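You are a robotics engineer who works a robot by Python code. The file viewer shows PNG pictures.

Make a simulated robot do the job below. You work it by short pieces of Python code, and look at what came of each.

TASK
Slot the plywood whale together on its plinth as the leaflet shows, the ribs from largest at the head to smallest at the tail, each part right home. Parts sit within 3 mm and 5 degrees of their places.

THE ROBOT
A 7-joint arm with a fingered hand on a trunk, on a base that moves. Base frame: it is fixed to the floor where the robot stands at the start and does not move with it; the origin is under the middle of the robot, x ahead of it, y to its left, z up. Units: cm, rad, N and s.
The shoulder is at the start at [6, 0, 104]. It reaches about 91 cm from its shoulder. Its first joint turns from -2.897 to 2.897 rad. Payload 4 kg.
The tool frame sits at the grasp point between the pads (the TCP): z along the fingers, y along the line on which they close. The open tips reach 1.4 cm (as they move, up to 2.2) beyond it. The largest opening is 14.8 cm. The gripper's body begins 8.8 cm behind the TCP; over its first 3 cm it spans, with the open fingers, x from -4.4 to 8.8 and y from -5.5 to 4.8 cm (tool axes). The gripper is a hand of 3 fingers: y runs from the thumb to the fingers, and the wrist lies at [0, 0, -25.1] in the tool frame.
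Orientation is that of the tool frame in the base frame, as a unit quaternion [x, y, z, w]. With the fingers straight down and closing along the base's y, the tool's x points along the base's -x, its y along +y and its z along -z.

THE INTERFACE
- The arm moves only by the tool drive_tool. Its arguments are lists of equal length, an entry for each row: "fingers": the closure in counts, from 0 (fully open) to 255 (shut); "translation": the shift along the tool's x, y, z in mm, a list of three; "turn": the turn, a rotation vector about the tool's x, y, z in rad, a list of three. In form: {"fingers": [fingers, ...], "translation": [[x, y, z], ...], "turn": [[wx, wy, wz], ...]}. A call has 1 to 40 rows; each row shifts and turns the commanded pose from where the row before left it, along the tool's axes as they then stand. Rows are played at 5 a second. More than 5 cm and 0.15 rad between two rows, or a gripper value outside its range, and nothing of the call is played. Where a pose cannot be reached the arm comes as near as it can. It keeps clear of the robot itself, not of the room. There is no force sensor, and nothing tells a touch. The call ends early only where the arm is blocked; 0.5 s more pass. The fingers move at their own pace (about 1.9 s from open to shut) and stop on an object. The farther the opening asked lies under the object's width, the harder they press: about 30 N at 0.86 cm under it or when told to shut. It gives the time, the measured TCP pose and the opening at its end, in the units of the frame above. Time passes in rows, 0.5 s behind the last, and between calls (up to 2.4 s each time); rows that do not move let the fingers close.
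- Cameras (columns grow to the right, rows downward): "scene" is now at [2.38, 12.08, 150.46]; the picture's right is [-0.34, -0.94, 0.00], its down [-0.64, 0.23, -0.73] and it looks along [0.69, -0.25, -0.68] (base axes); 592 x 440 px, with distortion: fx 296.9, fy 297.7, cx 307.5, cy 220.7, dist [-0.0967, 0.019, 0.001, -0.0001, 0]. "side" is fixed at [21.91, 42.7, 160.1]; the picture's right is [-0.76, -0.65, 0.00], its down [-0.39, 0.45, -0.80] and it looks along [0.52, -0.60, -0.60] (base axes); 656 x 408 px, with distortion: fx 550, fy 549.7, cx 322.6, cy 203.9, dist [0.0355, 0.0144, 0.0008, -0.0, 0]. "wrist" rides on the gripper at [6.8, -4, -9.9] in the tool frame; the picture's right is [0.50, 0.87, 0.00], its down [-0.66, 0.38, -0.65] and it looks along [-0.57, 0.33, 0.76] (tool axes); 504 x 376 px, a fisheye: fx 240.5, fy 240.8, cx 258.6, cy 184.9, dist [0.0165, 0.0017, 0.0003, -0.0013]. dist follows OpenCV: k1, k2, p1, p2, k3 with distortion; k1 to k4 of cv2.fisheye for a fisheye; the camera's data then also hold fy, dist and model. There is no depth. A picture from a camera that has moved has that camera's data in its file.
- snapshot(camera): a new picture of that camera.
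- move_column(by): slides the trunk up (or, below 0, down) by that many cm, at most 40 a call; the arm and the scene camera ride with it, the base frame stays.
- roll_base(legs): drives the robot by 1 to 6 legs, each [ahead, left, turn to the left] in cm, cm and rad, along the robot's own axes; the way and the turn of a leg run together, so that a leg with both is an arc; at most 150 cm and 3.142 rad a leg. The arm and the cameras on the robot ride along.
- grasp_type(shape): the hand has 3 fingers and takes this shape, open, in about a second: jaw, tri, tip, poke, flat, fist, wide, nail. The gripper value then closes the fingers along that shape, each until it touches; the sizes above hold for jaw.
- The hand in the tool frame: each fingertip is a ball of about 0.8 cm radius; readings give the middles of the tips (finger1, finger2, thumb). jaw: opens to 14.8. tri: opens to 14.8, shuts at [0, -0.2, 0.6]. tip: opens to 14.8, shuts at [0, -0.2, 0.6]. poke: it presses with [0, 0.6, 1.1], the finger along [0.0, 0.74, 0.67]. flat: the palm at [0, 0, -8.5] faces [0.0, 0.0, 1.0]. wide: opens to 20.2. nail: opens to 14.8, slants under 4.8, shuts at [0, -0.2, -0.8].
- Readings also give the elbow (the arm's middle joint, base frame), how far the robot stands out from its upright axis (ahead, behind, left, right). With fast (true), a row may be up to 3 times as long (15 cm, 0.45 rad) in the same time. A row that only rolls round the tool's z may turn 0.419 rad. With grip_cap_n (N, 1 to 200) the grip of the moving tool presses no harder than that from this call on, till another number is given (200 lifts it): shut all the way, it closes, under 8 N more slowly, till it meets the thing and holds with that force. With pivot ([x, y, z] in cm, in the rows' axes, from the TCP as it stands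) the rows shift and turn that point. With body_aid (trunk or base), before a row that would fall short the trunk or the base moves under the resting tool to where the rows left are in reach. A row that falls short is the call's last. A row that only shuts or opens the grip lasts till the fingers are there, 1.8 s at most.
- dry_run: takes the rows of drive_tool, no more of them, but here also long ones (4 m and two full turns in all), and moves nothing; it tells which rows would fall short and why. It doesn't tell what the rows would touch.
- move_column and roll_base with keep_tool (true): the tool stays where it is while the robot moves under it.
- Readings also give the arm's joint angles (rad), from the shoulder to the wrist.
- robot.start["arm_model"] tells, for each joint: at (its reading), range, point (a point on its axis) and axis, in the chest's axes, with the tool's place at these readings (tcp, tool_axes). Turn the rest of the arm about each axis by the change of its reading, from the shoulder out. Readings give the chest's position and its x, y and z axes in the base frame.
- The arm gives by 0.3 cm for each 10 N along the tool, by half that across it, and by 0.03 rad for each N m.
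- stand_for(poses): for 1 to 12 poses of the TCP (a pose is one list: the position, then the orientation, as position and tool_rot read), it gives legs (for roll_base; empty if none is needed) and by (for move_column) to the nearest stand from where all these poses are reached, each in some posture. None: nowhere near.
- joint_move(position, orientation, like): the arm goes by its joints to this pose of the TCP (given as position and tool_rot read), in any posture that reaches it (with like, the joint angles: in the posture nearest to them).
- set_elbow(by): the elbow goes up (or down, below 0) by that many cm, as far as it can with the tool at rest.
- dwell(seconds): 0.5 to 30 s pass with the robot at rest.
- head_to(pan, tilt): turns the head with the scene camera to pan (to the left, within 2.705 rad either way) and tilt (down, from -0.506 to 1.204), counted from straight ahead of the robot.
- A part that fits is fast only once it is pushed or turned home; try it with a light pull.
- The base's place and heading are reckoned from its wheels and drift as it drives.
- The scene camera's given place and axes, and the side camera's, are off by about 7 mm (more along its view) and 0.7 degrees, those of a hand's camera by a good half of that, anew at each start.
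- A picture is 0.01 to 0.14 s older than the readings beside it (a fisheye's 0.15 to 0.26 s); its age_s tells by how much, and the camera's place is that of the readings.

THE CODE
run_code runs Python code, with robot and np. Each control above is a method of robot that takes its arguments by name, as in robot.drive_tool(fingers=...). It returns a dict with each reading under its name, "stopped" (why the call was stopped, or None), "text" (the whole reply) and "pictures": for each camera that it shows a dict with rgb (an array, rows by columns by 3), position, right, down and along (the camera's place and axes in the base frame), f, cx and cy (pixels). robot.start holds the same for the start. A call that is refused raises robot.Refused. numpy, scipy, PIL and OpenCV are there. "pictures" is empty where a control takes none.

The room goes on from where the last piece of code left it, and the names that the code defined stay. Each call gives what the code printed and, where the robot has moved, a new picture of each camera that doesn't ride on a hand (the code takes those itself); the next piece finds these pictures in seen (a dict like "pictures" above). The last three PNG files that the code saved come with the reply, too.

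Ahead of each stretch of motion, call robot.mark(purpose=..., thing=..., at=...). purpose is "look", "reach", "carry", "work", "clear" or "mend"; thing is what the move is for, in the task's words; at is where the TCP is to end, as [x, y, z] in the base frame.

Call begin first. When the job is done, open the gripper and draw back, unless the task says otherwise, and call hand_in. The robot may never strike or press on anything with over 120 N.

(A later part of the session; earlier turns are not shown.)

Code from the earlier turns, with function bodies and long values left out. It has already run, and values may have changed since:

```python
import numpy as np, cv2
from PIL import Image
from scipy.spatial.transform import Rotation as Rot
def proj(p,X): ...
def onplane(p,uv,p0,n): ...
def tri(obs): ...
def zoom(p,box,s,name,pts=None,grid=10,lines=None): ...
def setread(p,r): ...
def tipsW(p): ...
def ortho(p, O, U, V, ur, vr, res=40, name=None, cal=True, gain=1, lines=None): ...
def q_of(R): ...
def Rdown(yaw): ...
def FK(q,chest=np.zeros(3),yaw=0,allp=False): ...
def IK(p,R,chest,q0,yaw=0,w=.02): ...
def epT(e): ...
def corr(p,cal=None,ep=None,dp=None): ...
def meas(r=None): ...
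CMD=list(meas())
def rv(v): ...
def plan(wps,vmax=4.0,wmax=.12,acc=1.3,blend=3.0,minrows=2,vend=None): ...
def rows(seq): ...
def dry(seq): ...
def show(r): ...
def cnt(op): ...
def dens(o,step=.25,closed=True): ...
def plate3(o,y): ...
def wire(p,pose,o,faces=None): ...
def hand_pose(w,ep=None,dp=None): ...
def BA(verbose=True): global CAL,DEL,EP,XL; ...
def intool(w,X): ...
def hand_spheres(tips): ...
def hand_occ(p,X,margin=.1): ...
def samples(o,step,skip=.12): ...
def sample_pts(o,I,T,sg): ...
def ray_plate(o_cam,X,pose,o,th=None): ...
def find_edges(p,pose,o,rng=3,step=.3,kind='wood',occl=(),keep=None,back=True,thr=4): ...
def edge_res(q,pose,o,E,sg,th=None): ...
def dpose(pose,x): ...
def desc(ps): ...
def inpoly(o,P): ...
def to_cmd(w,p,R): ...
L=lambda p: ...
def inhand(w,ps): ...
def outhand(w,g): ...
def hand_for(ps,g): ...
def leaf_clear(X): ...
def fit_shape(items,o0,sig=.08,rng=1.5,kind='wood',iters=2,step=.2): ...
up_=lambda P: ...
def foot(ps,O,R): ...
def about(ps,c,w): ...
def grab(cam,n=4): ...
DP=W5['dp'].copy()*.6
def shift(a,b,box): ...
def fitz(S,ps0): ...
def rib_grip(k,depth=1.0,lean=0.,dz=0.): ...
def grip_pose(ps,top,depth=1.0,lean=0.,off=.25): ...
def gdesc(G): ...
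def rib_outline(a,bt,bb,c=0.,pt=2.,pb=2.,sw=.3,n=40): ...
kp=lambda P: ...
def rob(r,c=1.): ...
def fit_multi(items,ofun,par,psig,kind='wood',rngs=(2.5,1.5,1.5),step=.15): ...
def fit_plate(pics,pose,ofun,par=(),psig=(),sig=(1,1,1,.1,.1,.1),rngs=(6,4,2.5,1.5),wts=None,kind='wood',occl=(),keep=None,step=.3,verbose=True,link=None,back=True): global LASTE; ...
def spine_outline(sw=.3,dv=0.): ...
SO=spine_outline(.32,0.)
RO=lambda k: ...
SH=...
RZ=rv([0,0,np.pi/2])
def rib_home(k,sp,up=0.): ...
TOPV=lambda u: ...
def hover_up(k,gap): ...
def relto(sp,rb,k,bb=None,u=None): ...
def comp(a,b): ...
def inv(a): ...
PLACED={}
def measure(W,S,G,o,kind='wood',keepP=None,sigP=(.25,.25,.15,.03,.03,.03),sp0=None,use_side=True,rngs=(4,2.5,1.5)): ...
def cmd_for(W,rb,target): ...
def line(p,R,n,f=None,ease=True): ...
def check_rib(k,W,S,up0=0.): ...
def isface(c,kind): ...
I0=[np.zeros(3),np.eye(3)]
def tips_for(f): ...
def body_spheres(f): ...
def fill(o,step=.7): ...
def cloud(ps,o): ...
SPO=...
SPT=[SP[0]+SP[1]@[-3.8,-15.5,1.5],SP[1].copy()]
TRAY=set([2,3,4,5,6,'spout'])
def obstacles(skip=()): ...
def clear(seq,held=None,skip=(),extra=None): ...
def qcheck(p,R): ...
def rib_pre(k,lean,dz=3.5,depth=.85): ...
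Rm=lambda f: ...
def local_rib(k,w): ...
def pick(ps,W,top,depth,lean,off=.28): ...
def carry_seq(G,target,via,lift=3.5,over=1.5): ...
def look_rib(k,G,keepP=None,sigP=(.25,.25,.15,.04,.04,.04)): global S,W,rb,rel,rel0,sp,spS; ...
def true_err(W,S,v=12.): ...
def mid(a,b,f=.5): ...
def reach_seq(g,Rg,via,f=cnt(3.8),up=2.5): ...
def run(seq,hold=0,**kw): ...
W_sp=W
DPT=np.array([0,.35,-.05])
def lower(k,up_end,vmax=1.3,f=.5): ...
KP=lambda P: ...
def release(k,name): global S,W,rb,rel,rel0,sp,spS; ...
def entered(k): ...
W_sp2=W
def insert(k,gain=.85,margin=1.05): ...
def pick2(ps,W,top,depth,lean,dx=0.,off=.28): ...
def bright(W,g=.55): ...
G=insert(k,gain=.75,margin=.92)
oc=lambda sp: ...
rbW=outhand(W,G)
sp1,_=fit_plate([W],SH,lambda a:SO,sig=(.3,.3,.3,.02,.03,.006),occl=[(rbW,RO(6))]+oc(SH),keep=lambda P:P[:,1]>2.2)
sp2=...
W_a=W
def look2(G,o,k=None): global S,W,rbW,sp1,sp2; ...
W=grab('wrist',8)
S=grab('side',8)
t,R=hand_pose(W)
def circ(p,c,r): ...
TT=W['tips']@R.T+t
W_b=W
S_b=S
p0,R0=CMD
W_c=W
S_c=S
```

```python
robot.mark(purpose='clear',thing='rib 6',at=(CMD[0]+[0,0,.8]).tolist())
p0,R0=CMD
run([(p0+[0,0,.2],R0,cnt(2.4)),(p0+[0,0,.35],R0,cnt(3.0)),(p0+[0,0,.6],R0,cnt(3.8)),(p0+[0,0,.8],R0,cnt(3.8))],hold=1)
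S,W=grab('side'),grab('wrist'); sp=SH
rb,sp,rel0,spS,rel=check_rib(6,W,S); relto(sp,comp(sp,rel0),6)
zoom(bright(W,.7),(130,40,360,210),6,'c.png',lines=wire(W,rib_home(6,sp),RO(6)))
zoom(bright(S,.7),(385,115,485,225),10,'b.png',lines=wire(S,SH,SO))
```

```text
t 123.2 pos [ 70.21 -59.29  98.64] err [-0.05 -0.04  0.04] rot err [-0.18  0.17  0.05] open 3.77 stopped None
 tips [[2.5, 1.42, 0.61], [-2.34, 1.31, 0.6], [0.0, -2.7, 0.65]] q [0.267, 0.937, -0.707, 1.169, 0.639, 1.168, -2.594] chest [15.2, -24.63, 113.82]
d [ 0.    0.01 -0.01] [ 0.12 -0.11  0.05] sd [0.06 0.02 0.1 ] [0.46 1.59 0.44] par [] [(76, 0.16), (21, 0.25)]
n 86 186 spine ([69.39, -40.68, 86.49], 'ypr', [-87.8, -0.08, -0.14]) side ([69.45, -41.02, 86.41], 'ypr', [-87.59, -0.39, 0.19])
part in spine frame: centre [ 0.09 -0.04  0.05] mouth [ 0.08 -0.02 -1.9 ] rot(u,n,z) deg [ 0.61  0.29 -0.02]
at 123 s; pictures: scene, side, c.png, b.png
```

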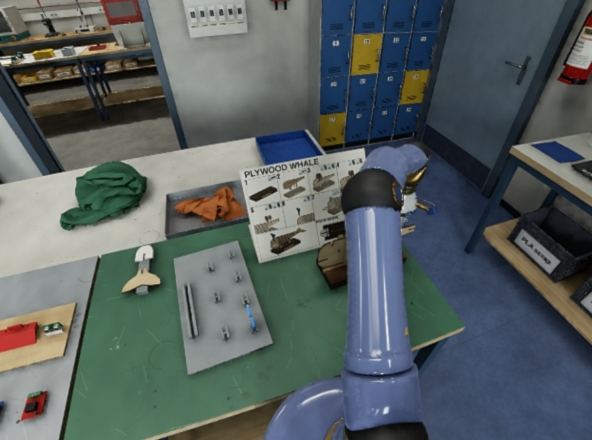

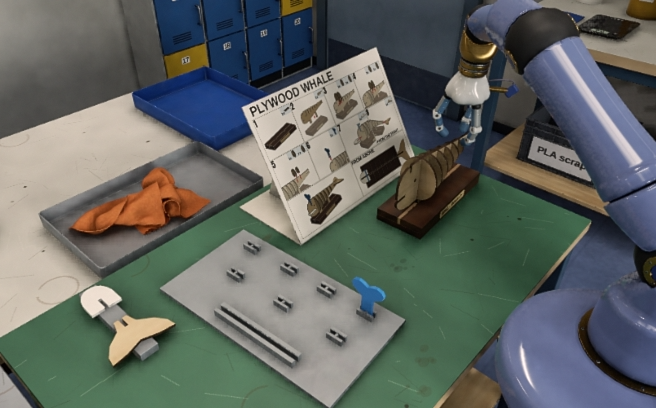

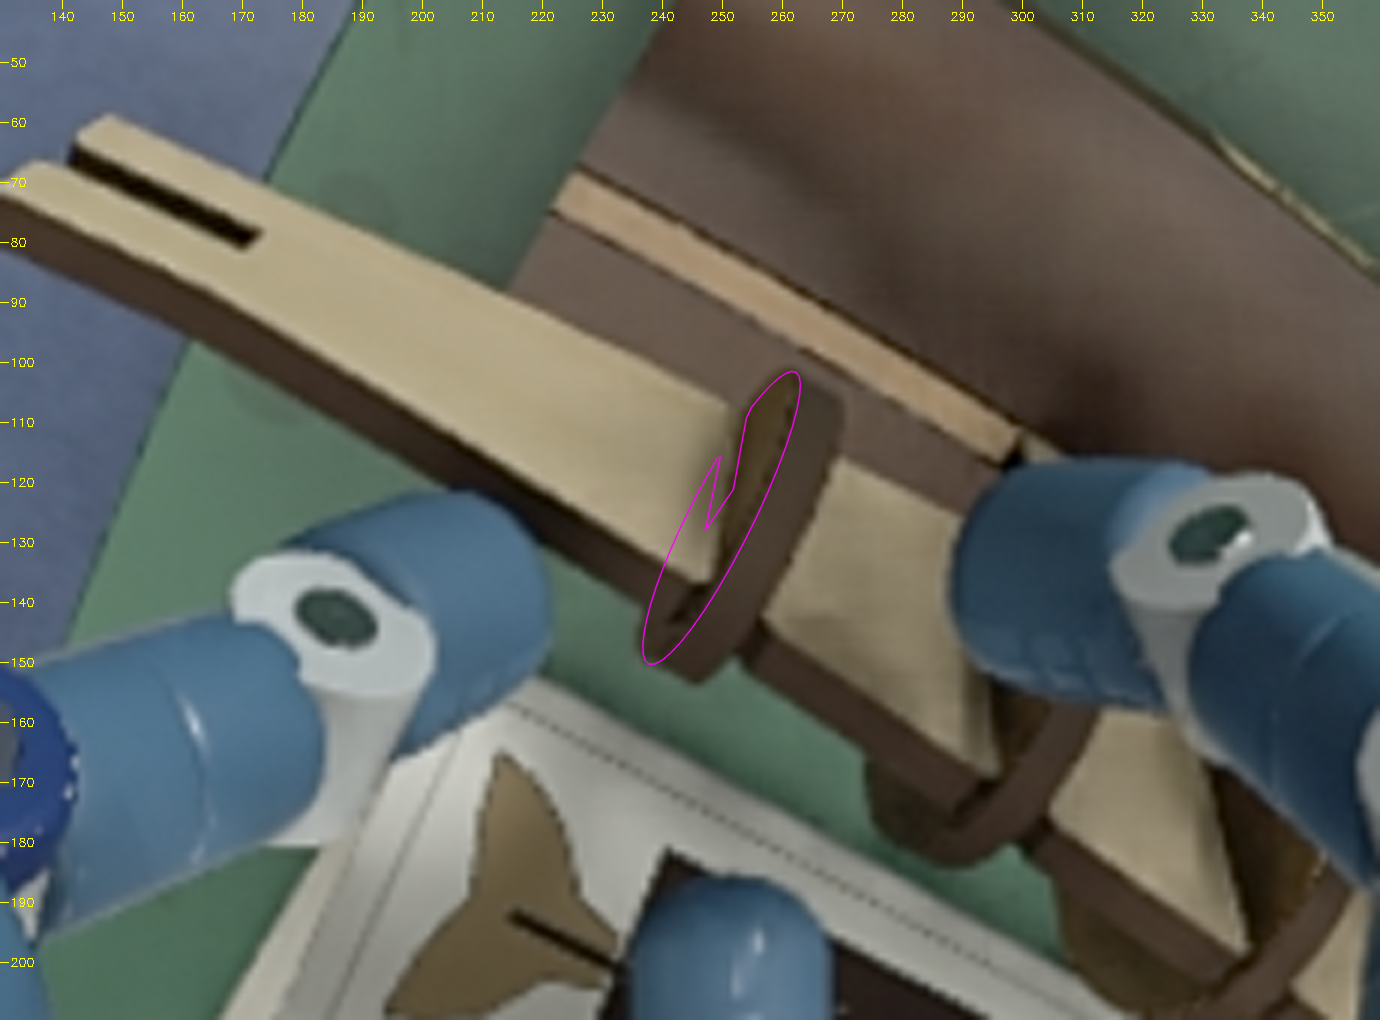

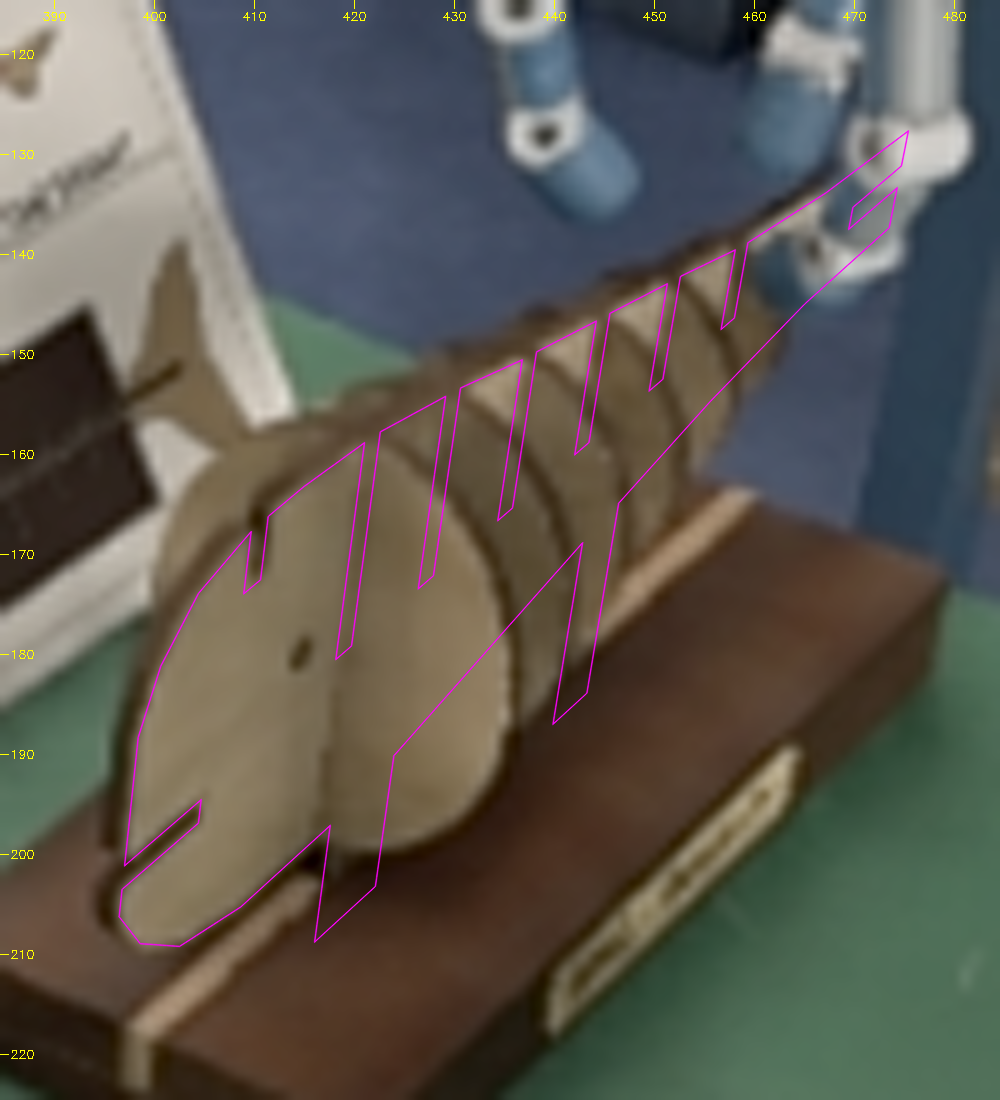

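```python
PLACED[6]=(rib_home(6,I0),RO(6))
S=grab('side',8); C=grab('scene',8); S_r7=S; C_r7=C
def face_ortho(p,ps,name,ur=(-4.5,4.5),vr=(-2.5,7.5),res=80,o=None,gain=1.2):
    q=corr(p); side=np.sign((q['position']-ps[0])@ps[1][:,1])
    return ortho(p,ps[0]+side*.3*ps[1][:,1],ps[1][:,0],ps[1][:,2],ur,vr,res,name,gain=gain,lines=None if o is None else [np.r_[o,o[:1]]])
ims=[face_ortho(p,SPT,None,o=SPO,res=60) for p in (S,W_sp,W_sp2)]
Image.fromarray(np.hstack(ims)).save('a.png')
for p in (W_sp,W_sp2): print(corr(p)['position'])
```

```text
[ 52.92  -7.87 106.66]
[ 61.35 -14.91 105.28]
at 123 s; pictures: a.png
```

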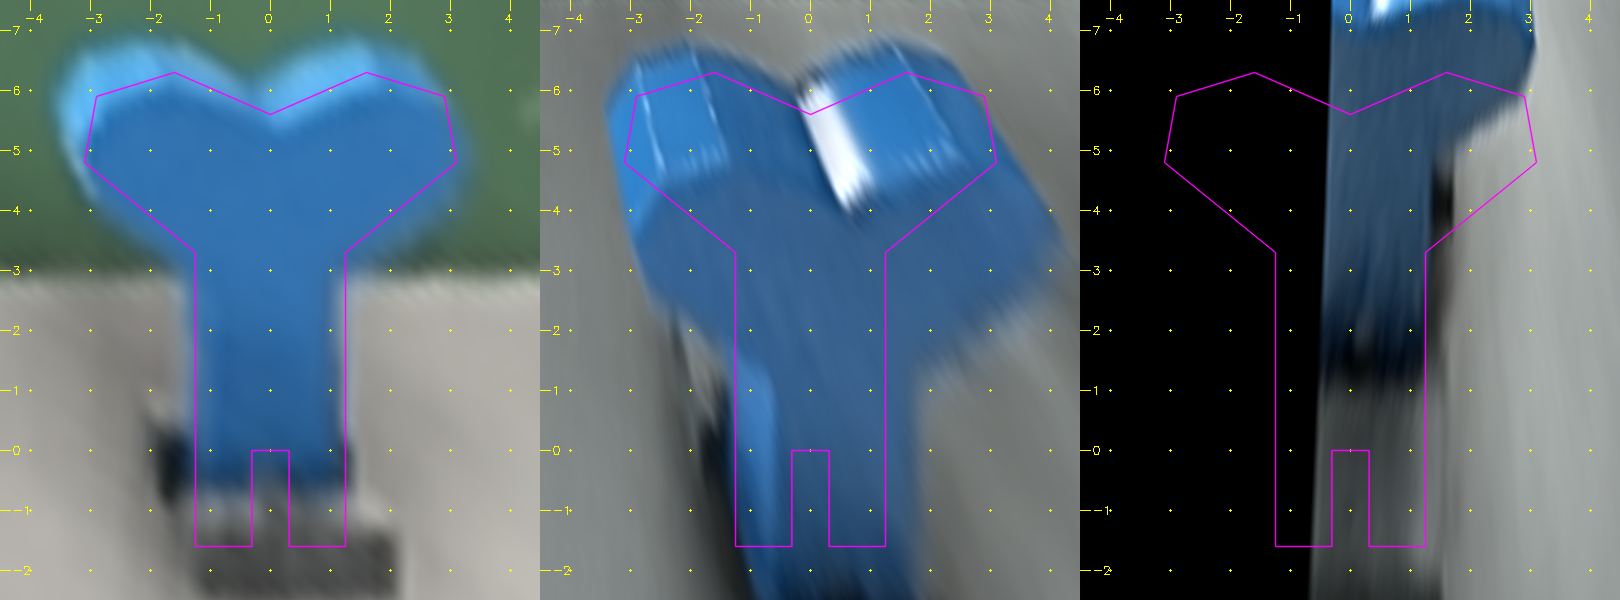

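```python
def spout_outline(a,sl=1.5):
    w,zn,x1,z1,x2,z2,x3,z3,x4,z4,zc=a
    R_=[[.31,0],[.31,-sl+.12],[.42,-sl],[w,-sl],[w,zn],[x1,z1],[x2,z2],[x3,z3],[x4,z4]]
    L_=[[-x,z] for x,z in R_]
    return np.array(L_+[[0,zc]]+R_[::-1],float)
pa=np.array([1.15,2.9,2.6,3.7,3.2,4.9,2.7,5.85,1.5,6.05,5.3])
ps0=[SPT[0]+[0,.35,0],SPT[1]]
kp=lambda P:P[:,1]>-.2
sg=np.array([.3,.3,.3,.01,.01,.01])
(pS,pW1,pW2),pa=fit_multi([(S,SPT,kp,np.array([.3,.03,.03,.005,.005,.005])),(W_sp,ps0,kp,sg),(W_sp2,ps0,kp,sg)],spout_outline,pa,np.full(11,.4),kind='blue',rngs=(4,2.5,1.5,1.5),step=.1)
SPO=spout_outline(pa); print(desc(pS),desc(pW1),desc(pW2))
ims=[face_ortho(p,ps_,None,o=SPO,res=60) for p,ps_ in ((S,pS),(W_sp,pW1),(W_sp2,pW2))]
Image.fromarray(np.hstack(ims)).save('a.png')
u=proj(corr(W_sp),pW1[0]+[0,0,3])[0].astype(int); zoom(W_sp,(max(0,u[0]-60),max(0,u[1]-60),u[0]+60,u[1]+60),8,'b.png',lines=wire(W_sp,pW1,SPO,faces=(1,-1)))
u=proj(corr(W_sp2),pW2[0]+[0,0,3])[0].astype(int); zoom(W_sp2,(max(0,u[0]-60),max(0,u[1]-60),u[0]+60,u[1]+60),8,'c.png',lines=wire(W_sp2,pW2,SPO,faces=(1,-1)))
```

```text
par [1.11 2.67 2.93 3.96 3.32 4.92 2.81 5.79 1.61 6.11 5.4 ] cost 51.948664871891296
([59.19, -12.13, 87.38], 'ypr', [2.64, -0.12, -0.1]) ([59.21, -11.82, 87.24], 'ypr', [2.44, -0.31, -0.4]) ([59.14, -11.64, 86.89], 'ypr', [2.66, -0.46, -0.41])
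at 123 s; pictures: a.png, b.png, c.png
```

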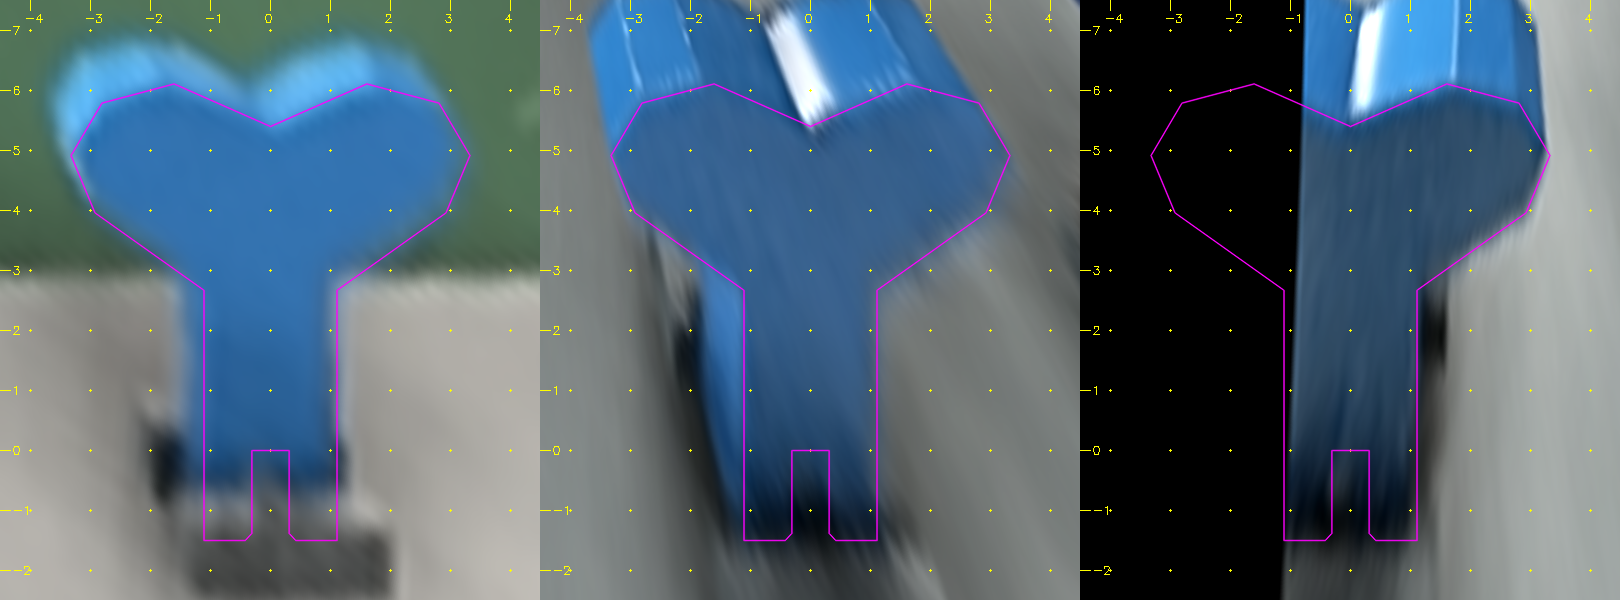

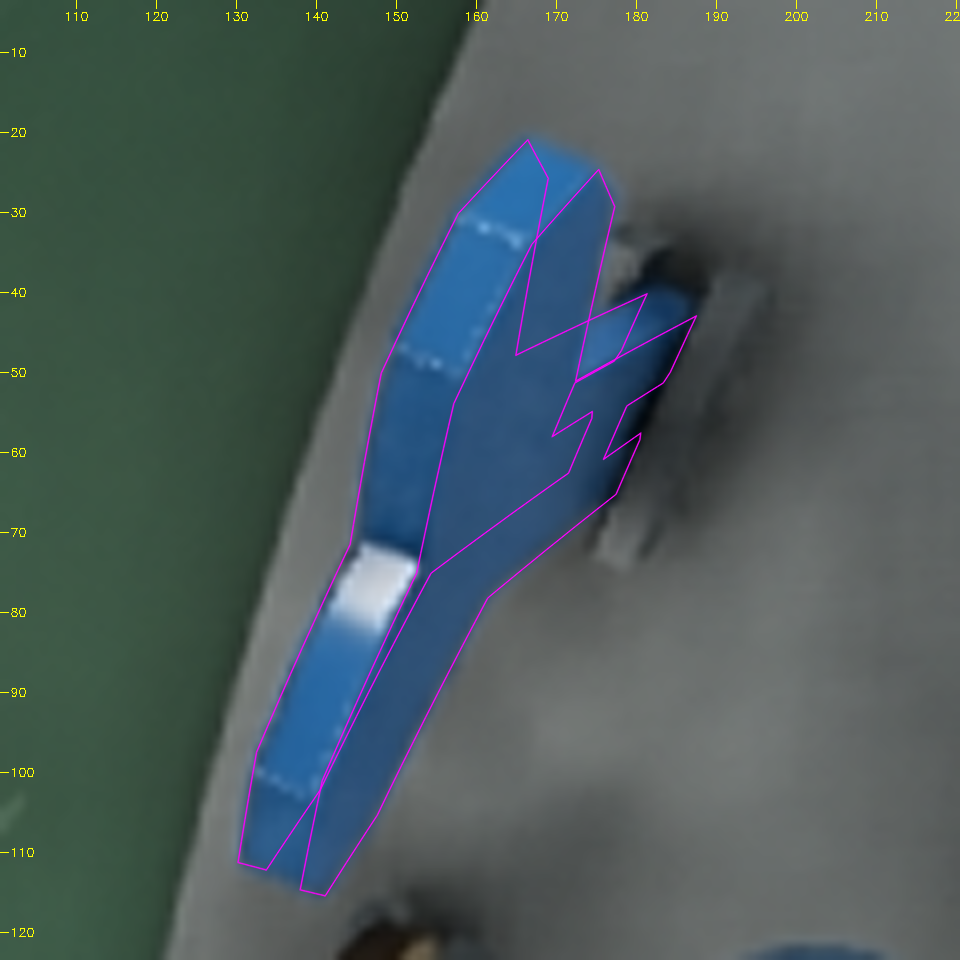

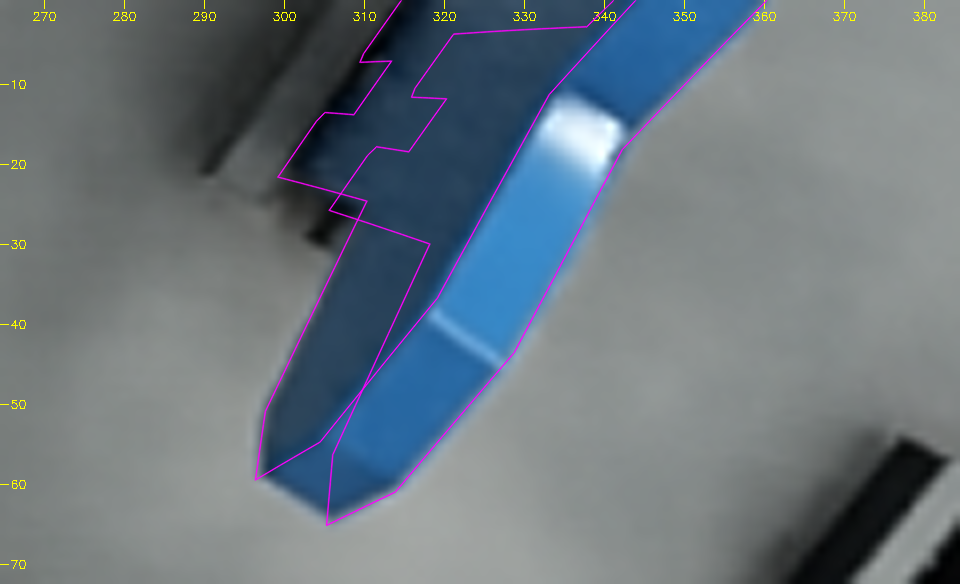

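```python
SPT=[np.array([59.19,-12.13,87.36]),rv([0,0,np.radians(2.55)])]
gp,Rg=grip_pose([SPT[0]+DPT,SPT[1]],5.4,.7,0,.3); g=gp-DP[:3]+[0,0,4.0]; print(g,qcheck(g-[0,0,4],Rg))
p0,R0=CMD; f=cnt(3.8); Rm=lambda t:rv(t*Rot.from_matrix(Rg@R0.T).as_rotvec())@R0
seq=plan([(p0+[-.5,1,3.8],R0,f,2),(np.array([64.5,-40,104.2]),Rm(.5),f,10),(np.array([60,-18,100.]),Rm(1),f,6),(g+[0,-1.2,1.5],Rg,f,2),(g,Rg,f)],vmax=4)
dry(seq); clear(seq)
```

```text
[ 59.21 -11.57  96.44] (array([-0.91,  0.59, -0.71,  2.06,  0.6 ,  0.71, -1.8 ]), np.float64(0.0))
17 rows: every row is in reach
fingertips at the last pose, as now bent (base frame): [[56.5, -10.4, 95.9], [61.3, -10.3, 95.9], [59.2, -14.4, 95.9]]
clearance (cm,row): {'spine': (1.0, 0), 'placed1': (2.2, 5), 'placed2': (2.7, 4), 'placed3': (3.0, 3), 'placed4': (3.4, 3), 'placed5': (1.1, 0), 'placed6': (1.6, 0), 'trayspout': (1.9, 16)} lowest z 95.0
at 123 s; pictures: scene, side
```

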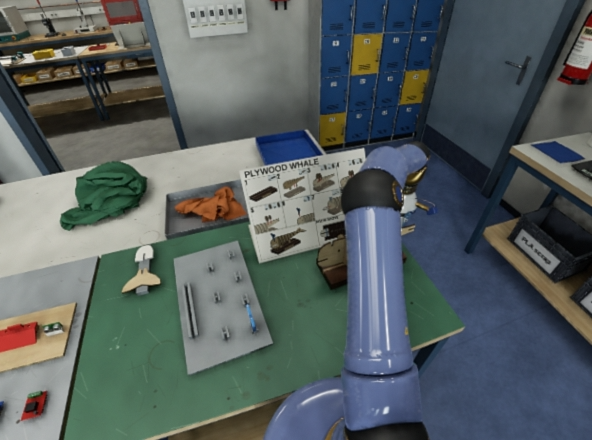

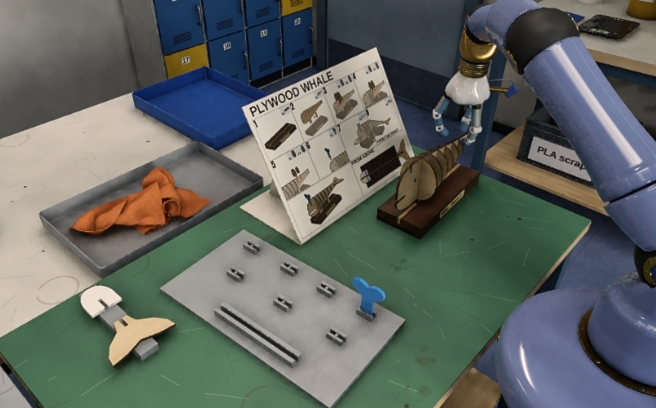

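```python
robot.mark(purpose='reach',thing='spout',at=(g-[0,0,4]).tolist())
run(seq,hold=1,grip_cap_n=200); W=grab('wrist'); W_sp3=W
ps,_=fit_plate([W],[SPT[0]+DPT,SPT[1]],lambda a:SPO,sig=(.3,.3,.1,.008,.006,.012),rngs=(5,3,2,1.5),keep=lambda P:P[:,1]>0,step=.12,kind='blue'); print(desc(ps))
zoom(W,(170,40,340,220),7,'a.png',lines=wire(W,ps,SPO,faces=(1,-1)))
```

```text
t 127.3 pos [ 59.11 -11.56  96.59] err [-0.1   0.01  0.15] rot err [ 0.   -0.11  0.2 ] open 3.71 stopped None
 tips [[2.39, 1.43, 0.62], [-2.34, 1.31, 0.6], [0.0, -2.7, 0.65]] q [-0.976, 0.51, -0.792, 2.042, 0.51, 0.791, -1.735] chest [15.19, -24.61, 113.86]
d [0.08 0.19 0.03] [-0.11 -0.03 -0.19] sd [0.04 0.02 0.08] [0.22 0.31 0.17] par [] [(176, 0.21)]
([59.26, -11.58, 87.34], 'ypr', [2.36, -0.03, -0.11])
at 127 s; pictures: scene, side, a.png
```

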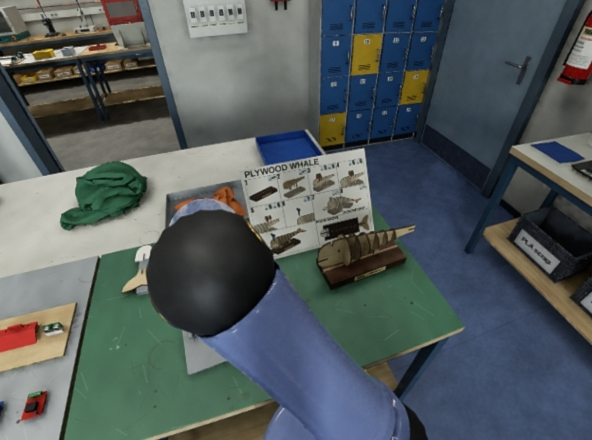

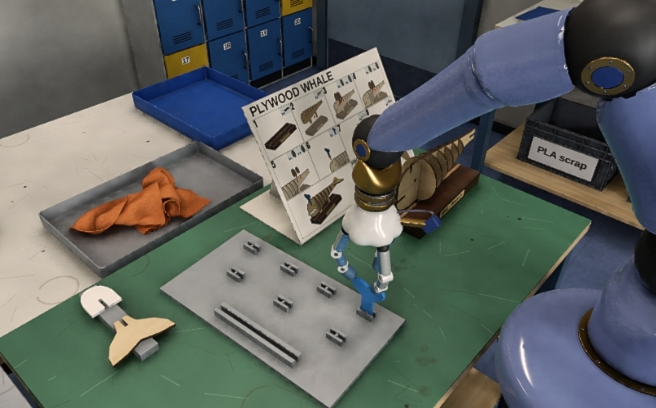

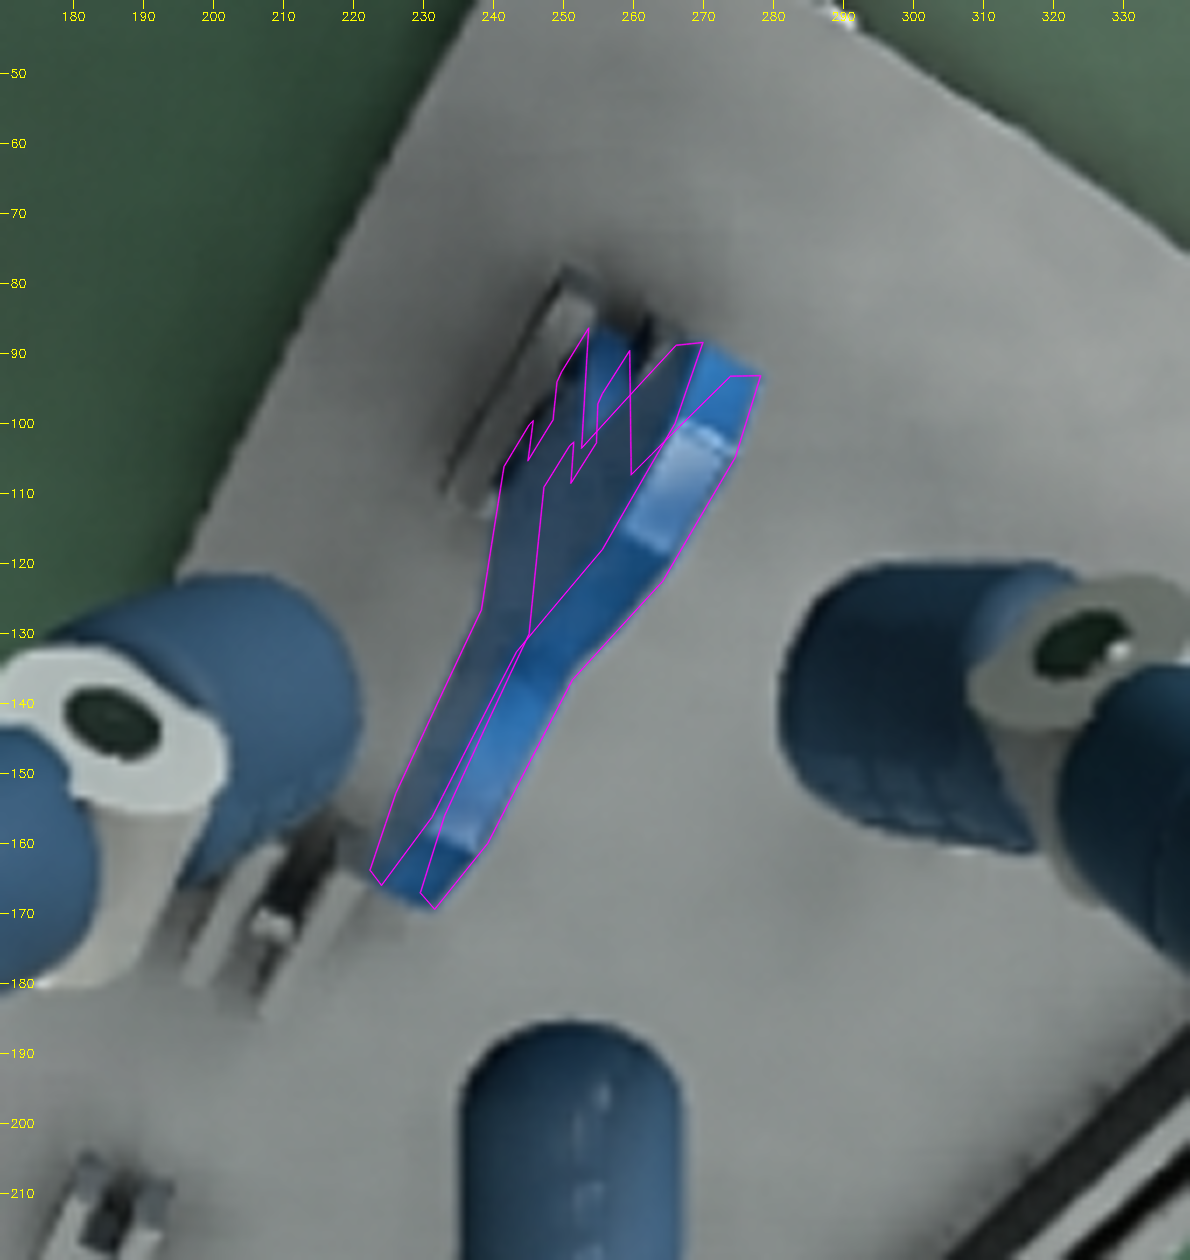

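```python
G=pick2(ps,W,5.4,.7,0,off=.34); TRAY.discard('spout')
def spout_home(sp,up=0.): return [sp[0]+sp[1]@[-2.7,0,12+up],sp[1]@RZ]
seq,hp=carry_seq(G,spout_home(SH,1.5+1.7+.9),[(62.5,-22,103.5,.6),(68,-33,109.5,1)],lift=5,over=1.6); dry(seq); clear(seq,(G,SPO)); print(hp)
W=grab('wrist'); zoom(bright(W,.8),(170,60,340,240),7,'a.png',lines=wire(W,ps,SPO,faces=(1,-1)))
```

```text
t 130.3 pos [ 59.45 -11.35  92.34] err [ 0.08 -0.02 -0.04] rot err [ 0.06 -0.09  0.1 ] open 0.45 stopped None
 tips [[0.72, 0.49, 0.52], [-0.6, 0.5, 0.55], [-0.05, -1.3, 0.61]] q [-0.899, 0.597, -0.7, 2.049, 0.592, 0.702, -1.787] chest [15.19, -24.61, 113.86]
14 rows: every row is in reach
fingertips at the last pose, as now bent (base frame): [[68.4, -37.5, 107.0], [69.7, -37.4, 106.9], [69.2, -39.3, 106.9]]
clearance (cm,row): {'spine': (0.5, 13), 'placed1': (4.0, 13)} lowest z 85.7
[ 69.2  -37.88 107.49]
at 130 s; pictures: scene, side, a.png
```

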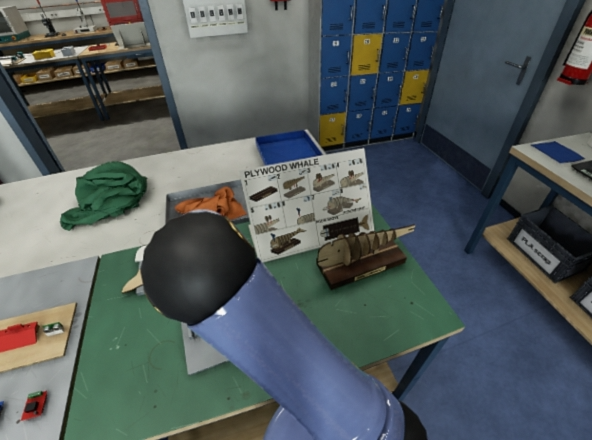

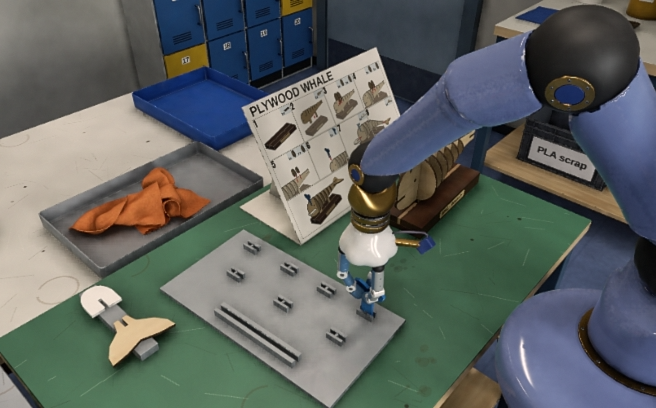

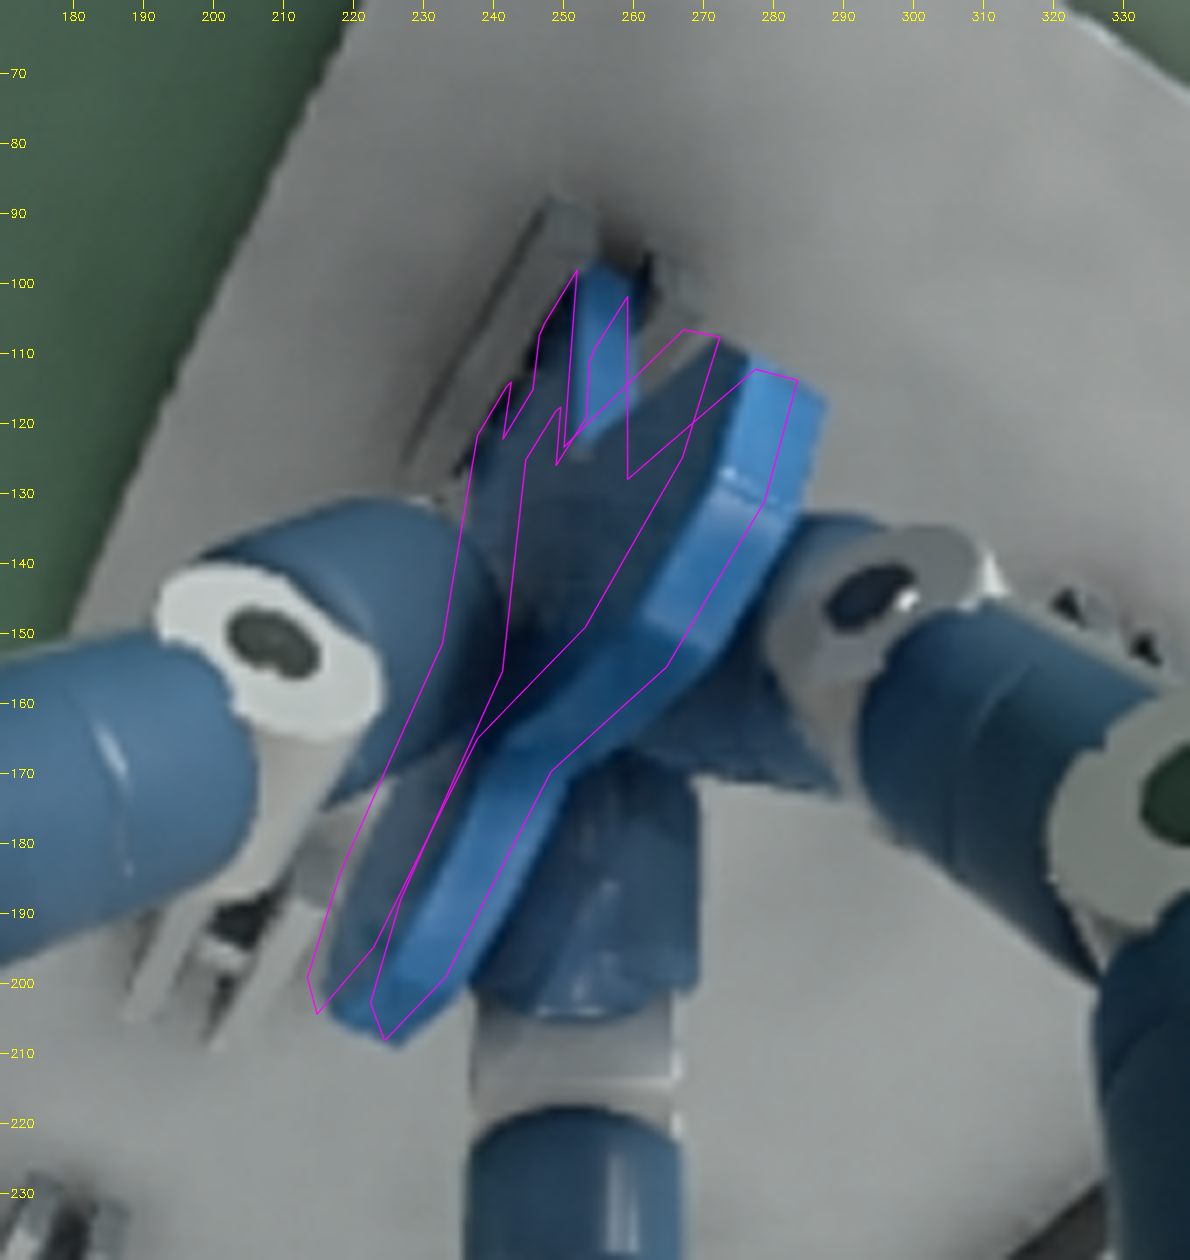

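```python
robot.mark(purpose='carry',thing='spout',at=(hp-[0,0,4.1]).tolist())
run(seq,hold=1)
S,W=grab('side',8),grab('wrist',8)
rb,_=fit_plate([W],outhand(W,G),lambda a:SPO,sig=(.25,.25,.2,.05,.04,.04),step=.12,rngs=(6,4,2.5,1.5),kind='blue',keep=lambda P:P[:,1]>.3)
print(*gdesc(inhand(W,rb)))
sp,_=fit_plate([W],SH,lambda a:SO,sig=(.3,.3,.2,.015,.003,.004),occl=[(rb,SPO)]+oc(SH),keep=lambda P:P[:,1]>2.2); print(desc(sp))
zoom(bright(W,.8),(150,40,340,230),7,'a.png',lines=wire(W,rb,SPO)+wire(W,sp,SO))
zoom(S,(380,100,470,210),10,'b.png',lines=wire(S,comp(SH,comp(inv(sp),rb)),SPO))
```

```text
t 133.5 pos [ 69.11 -37.97 107.5 ] err [-0.09 -0.09  0.01] rot err [ 0.14 -0.06  0.02] open 0.47 stopped None
 tips [[0.36, 0.52, 0.33], [-0.3, 0.45, 0.5], [0.05, -1.08, 0.47]] q [-0.297, 0.616, -0.86, 1.51, 0.485, 1.234, -2.238] chest [15.2, -24.62, 113.83]
d [-0.11  0.25 -0.09] [-0.33  0.23 -0.49] sd [0.06 0.03 0.08] [0.27 0.54 0.22] par [] [(112, 0.16)]
G [ 0.11 -0.01  5.19] [0.33 0.23 0.49] grip pt [ 0.09 -0.02  4.69]
d [-0.03 -0.19 -0.08] [-0.36  0.03 -0.16] sd [0.03 0.02 0.06] [0.14 0.14 0.06] par [] [(244, 0.15)]
([69.25, -40.99, 86.29], 'ypr', [-87.77, -0.22, -0.09])
at 134 s; pictures: scene, side, a.png, b.png
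```

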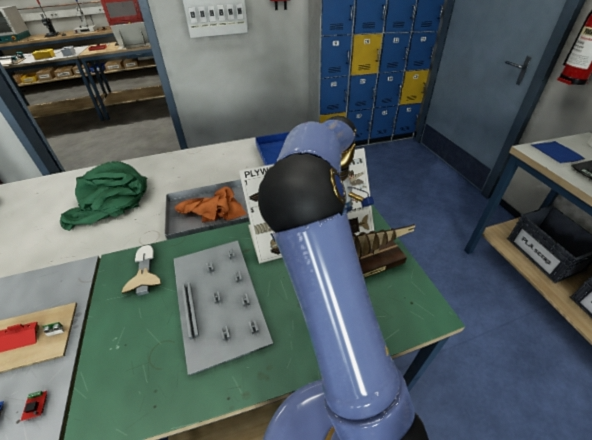

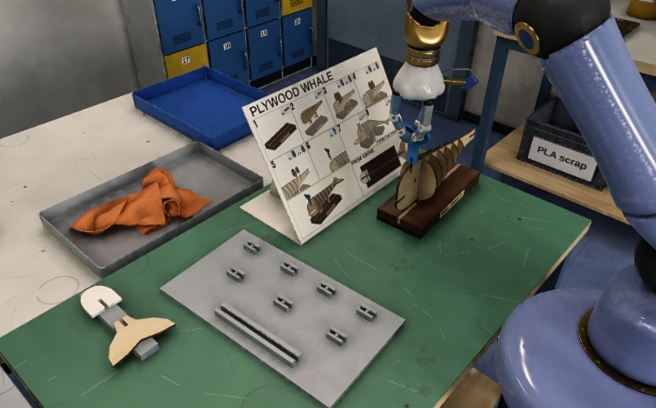

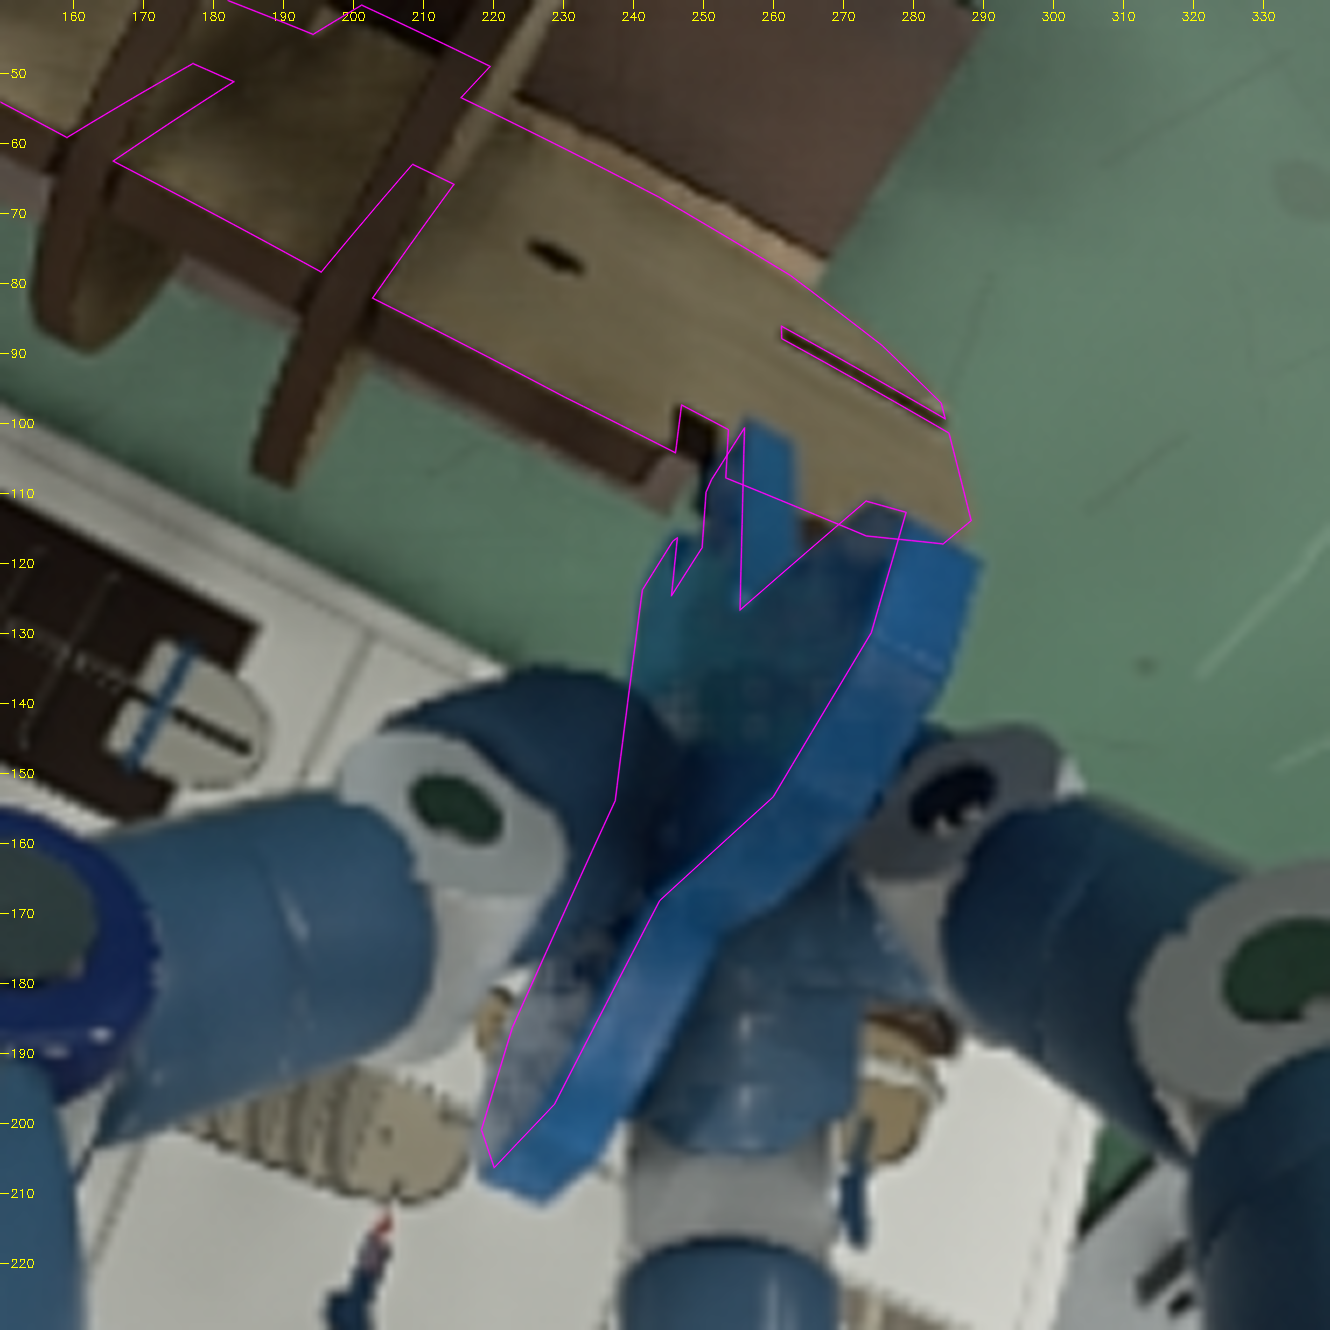

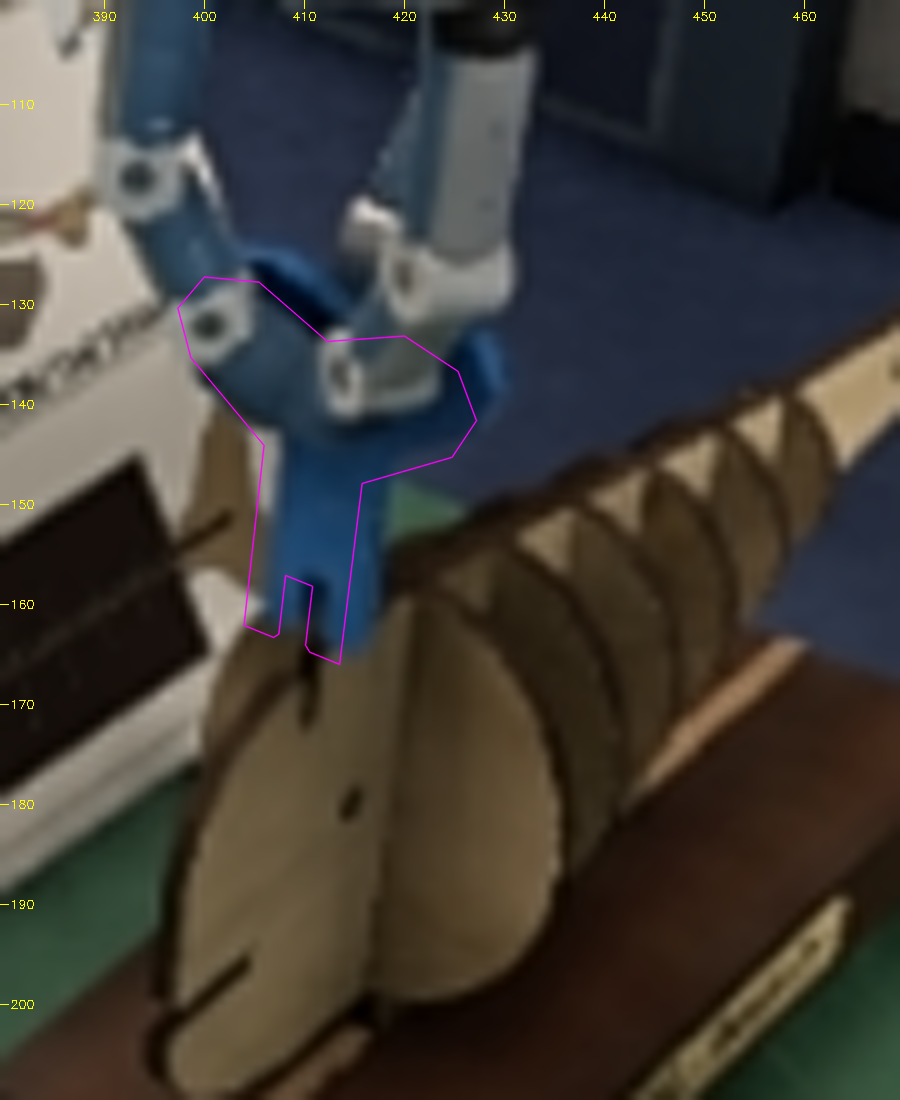

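```python
G=inhand(W,rb)
def look_sp(G,keepP=lambda P:P[:,1]>-9,sigP=(.15,.15,.15,.02,.02,.02),new=True):
    global S,W,rb,sp,rel,spS,rel0
    if new: S,W=grab('side',8),grab('wrist',8)
    rb,sp,rel0,spS,rel=measure(W,S,G,SPO,kind='blue',keepP=keepP,sigP=sigP,rngs=(3,2,1.5))
    for r_ in (rel0,rel): print('origin',r_[0]-[-2.7,0,12],'mouth',r_[0]+r_[1]@[0,0,-1.5]-[-2.7,0,12],'rot',np.degrees(Rot.from_matrix(r_[1]@RZ.T).as_rotvec()))
    print(*gdesc(inhand(W,rb)))
    zoom(bright(S,.7),(392,125,437,185),18,'b.png',lines=wire(S,comp(spS,rel),SPO)+wire(S,spS,SO))
    zoom(bright(W,.7),(215,75,300,150),14,'a.png',lines=wire(W,rb,SPO)+wire(W,sp,SO))
look_sp(G,new=False)
zoom(bright(W,.7),(215,75,300,150),14,'c.png')
```

```text
d [-0.2 -0.1  0.3] [0.13 0.87 0.15] sd [0.02 0.01 0.04] [0.18 0.31 0.2 ] par [] [(191, 0.28), (174, 0.37)]
n 186 244 spine ([69.25, -40.99, 86.29], 'ypr', [-87.77, -0.22, -0.09]) side ([69.45, -41.02, 86.4], 'ypr', [-87.64, -0.3, 0.18])
origin [-0.29 -0.19  3.96] mouth [-0.29 -0.2   2.46] rot [-0.31 -0.31 -0.41]
origin [-0.2  -0.39  4.26] mouth [-0.19 -0.42  2.76] rot [-1.18 -0.18 -0.26]
G [ 0.35 -0.12  4.88] [0.39 1.49 0.36] grip pt [0.23 0.1  4.39]
at 134 s; pictures: b.png, a.png, c.png
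```

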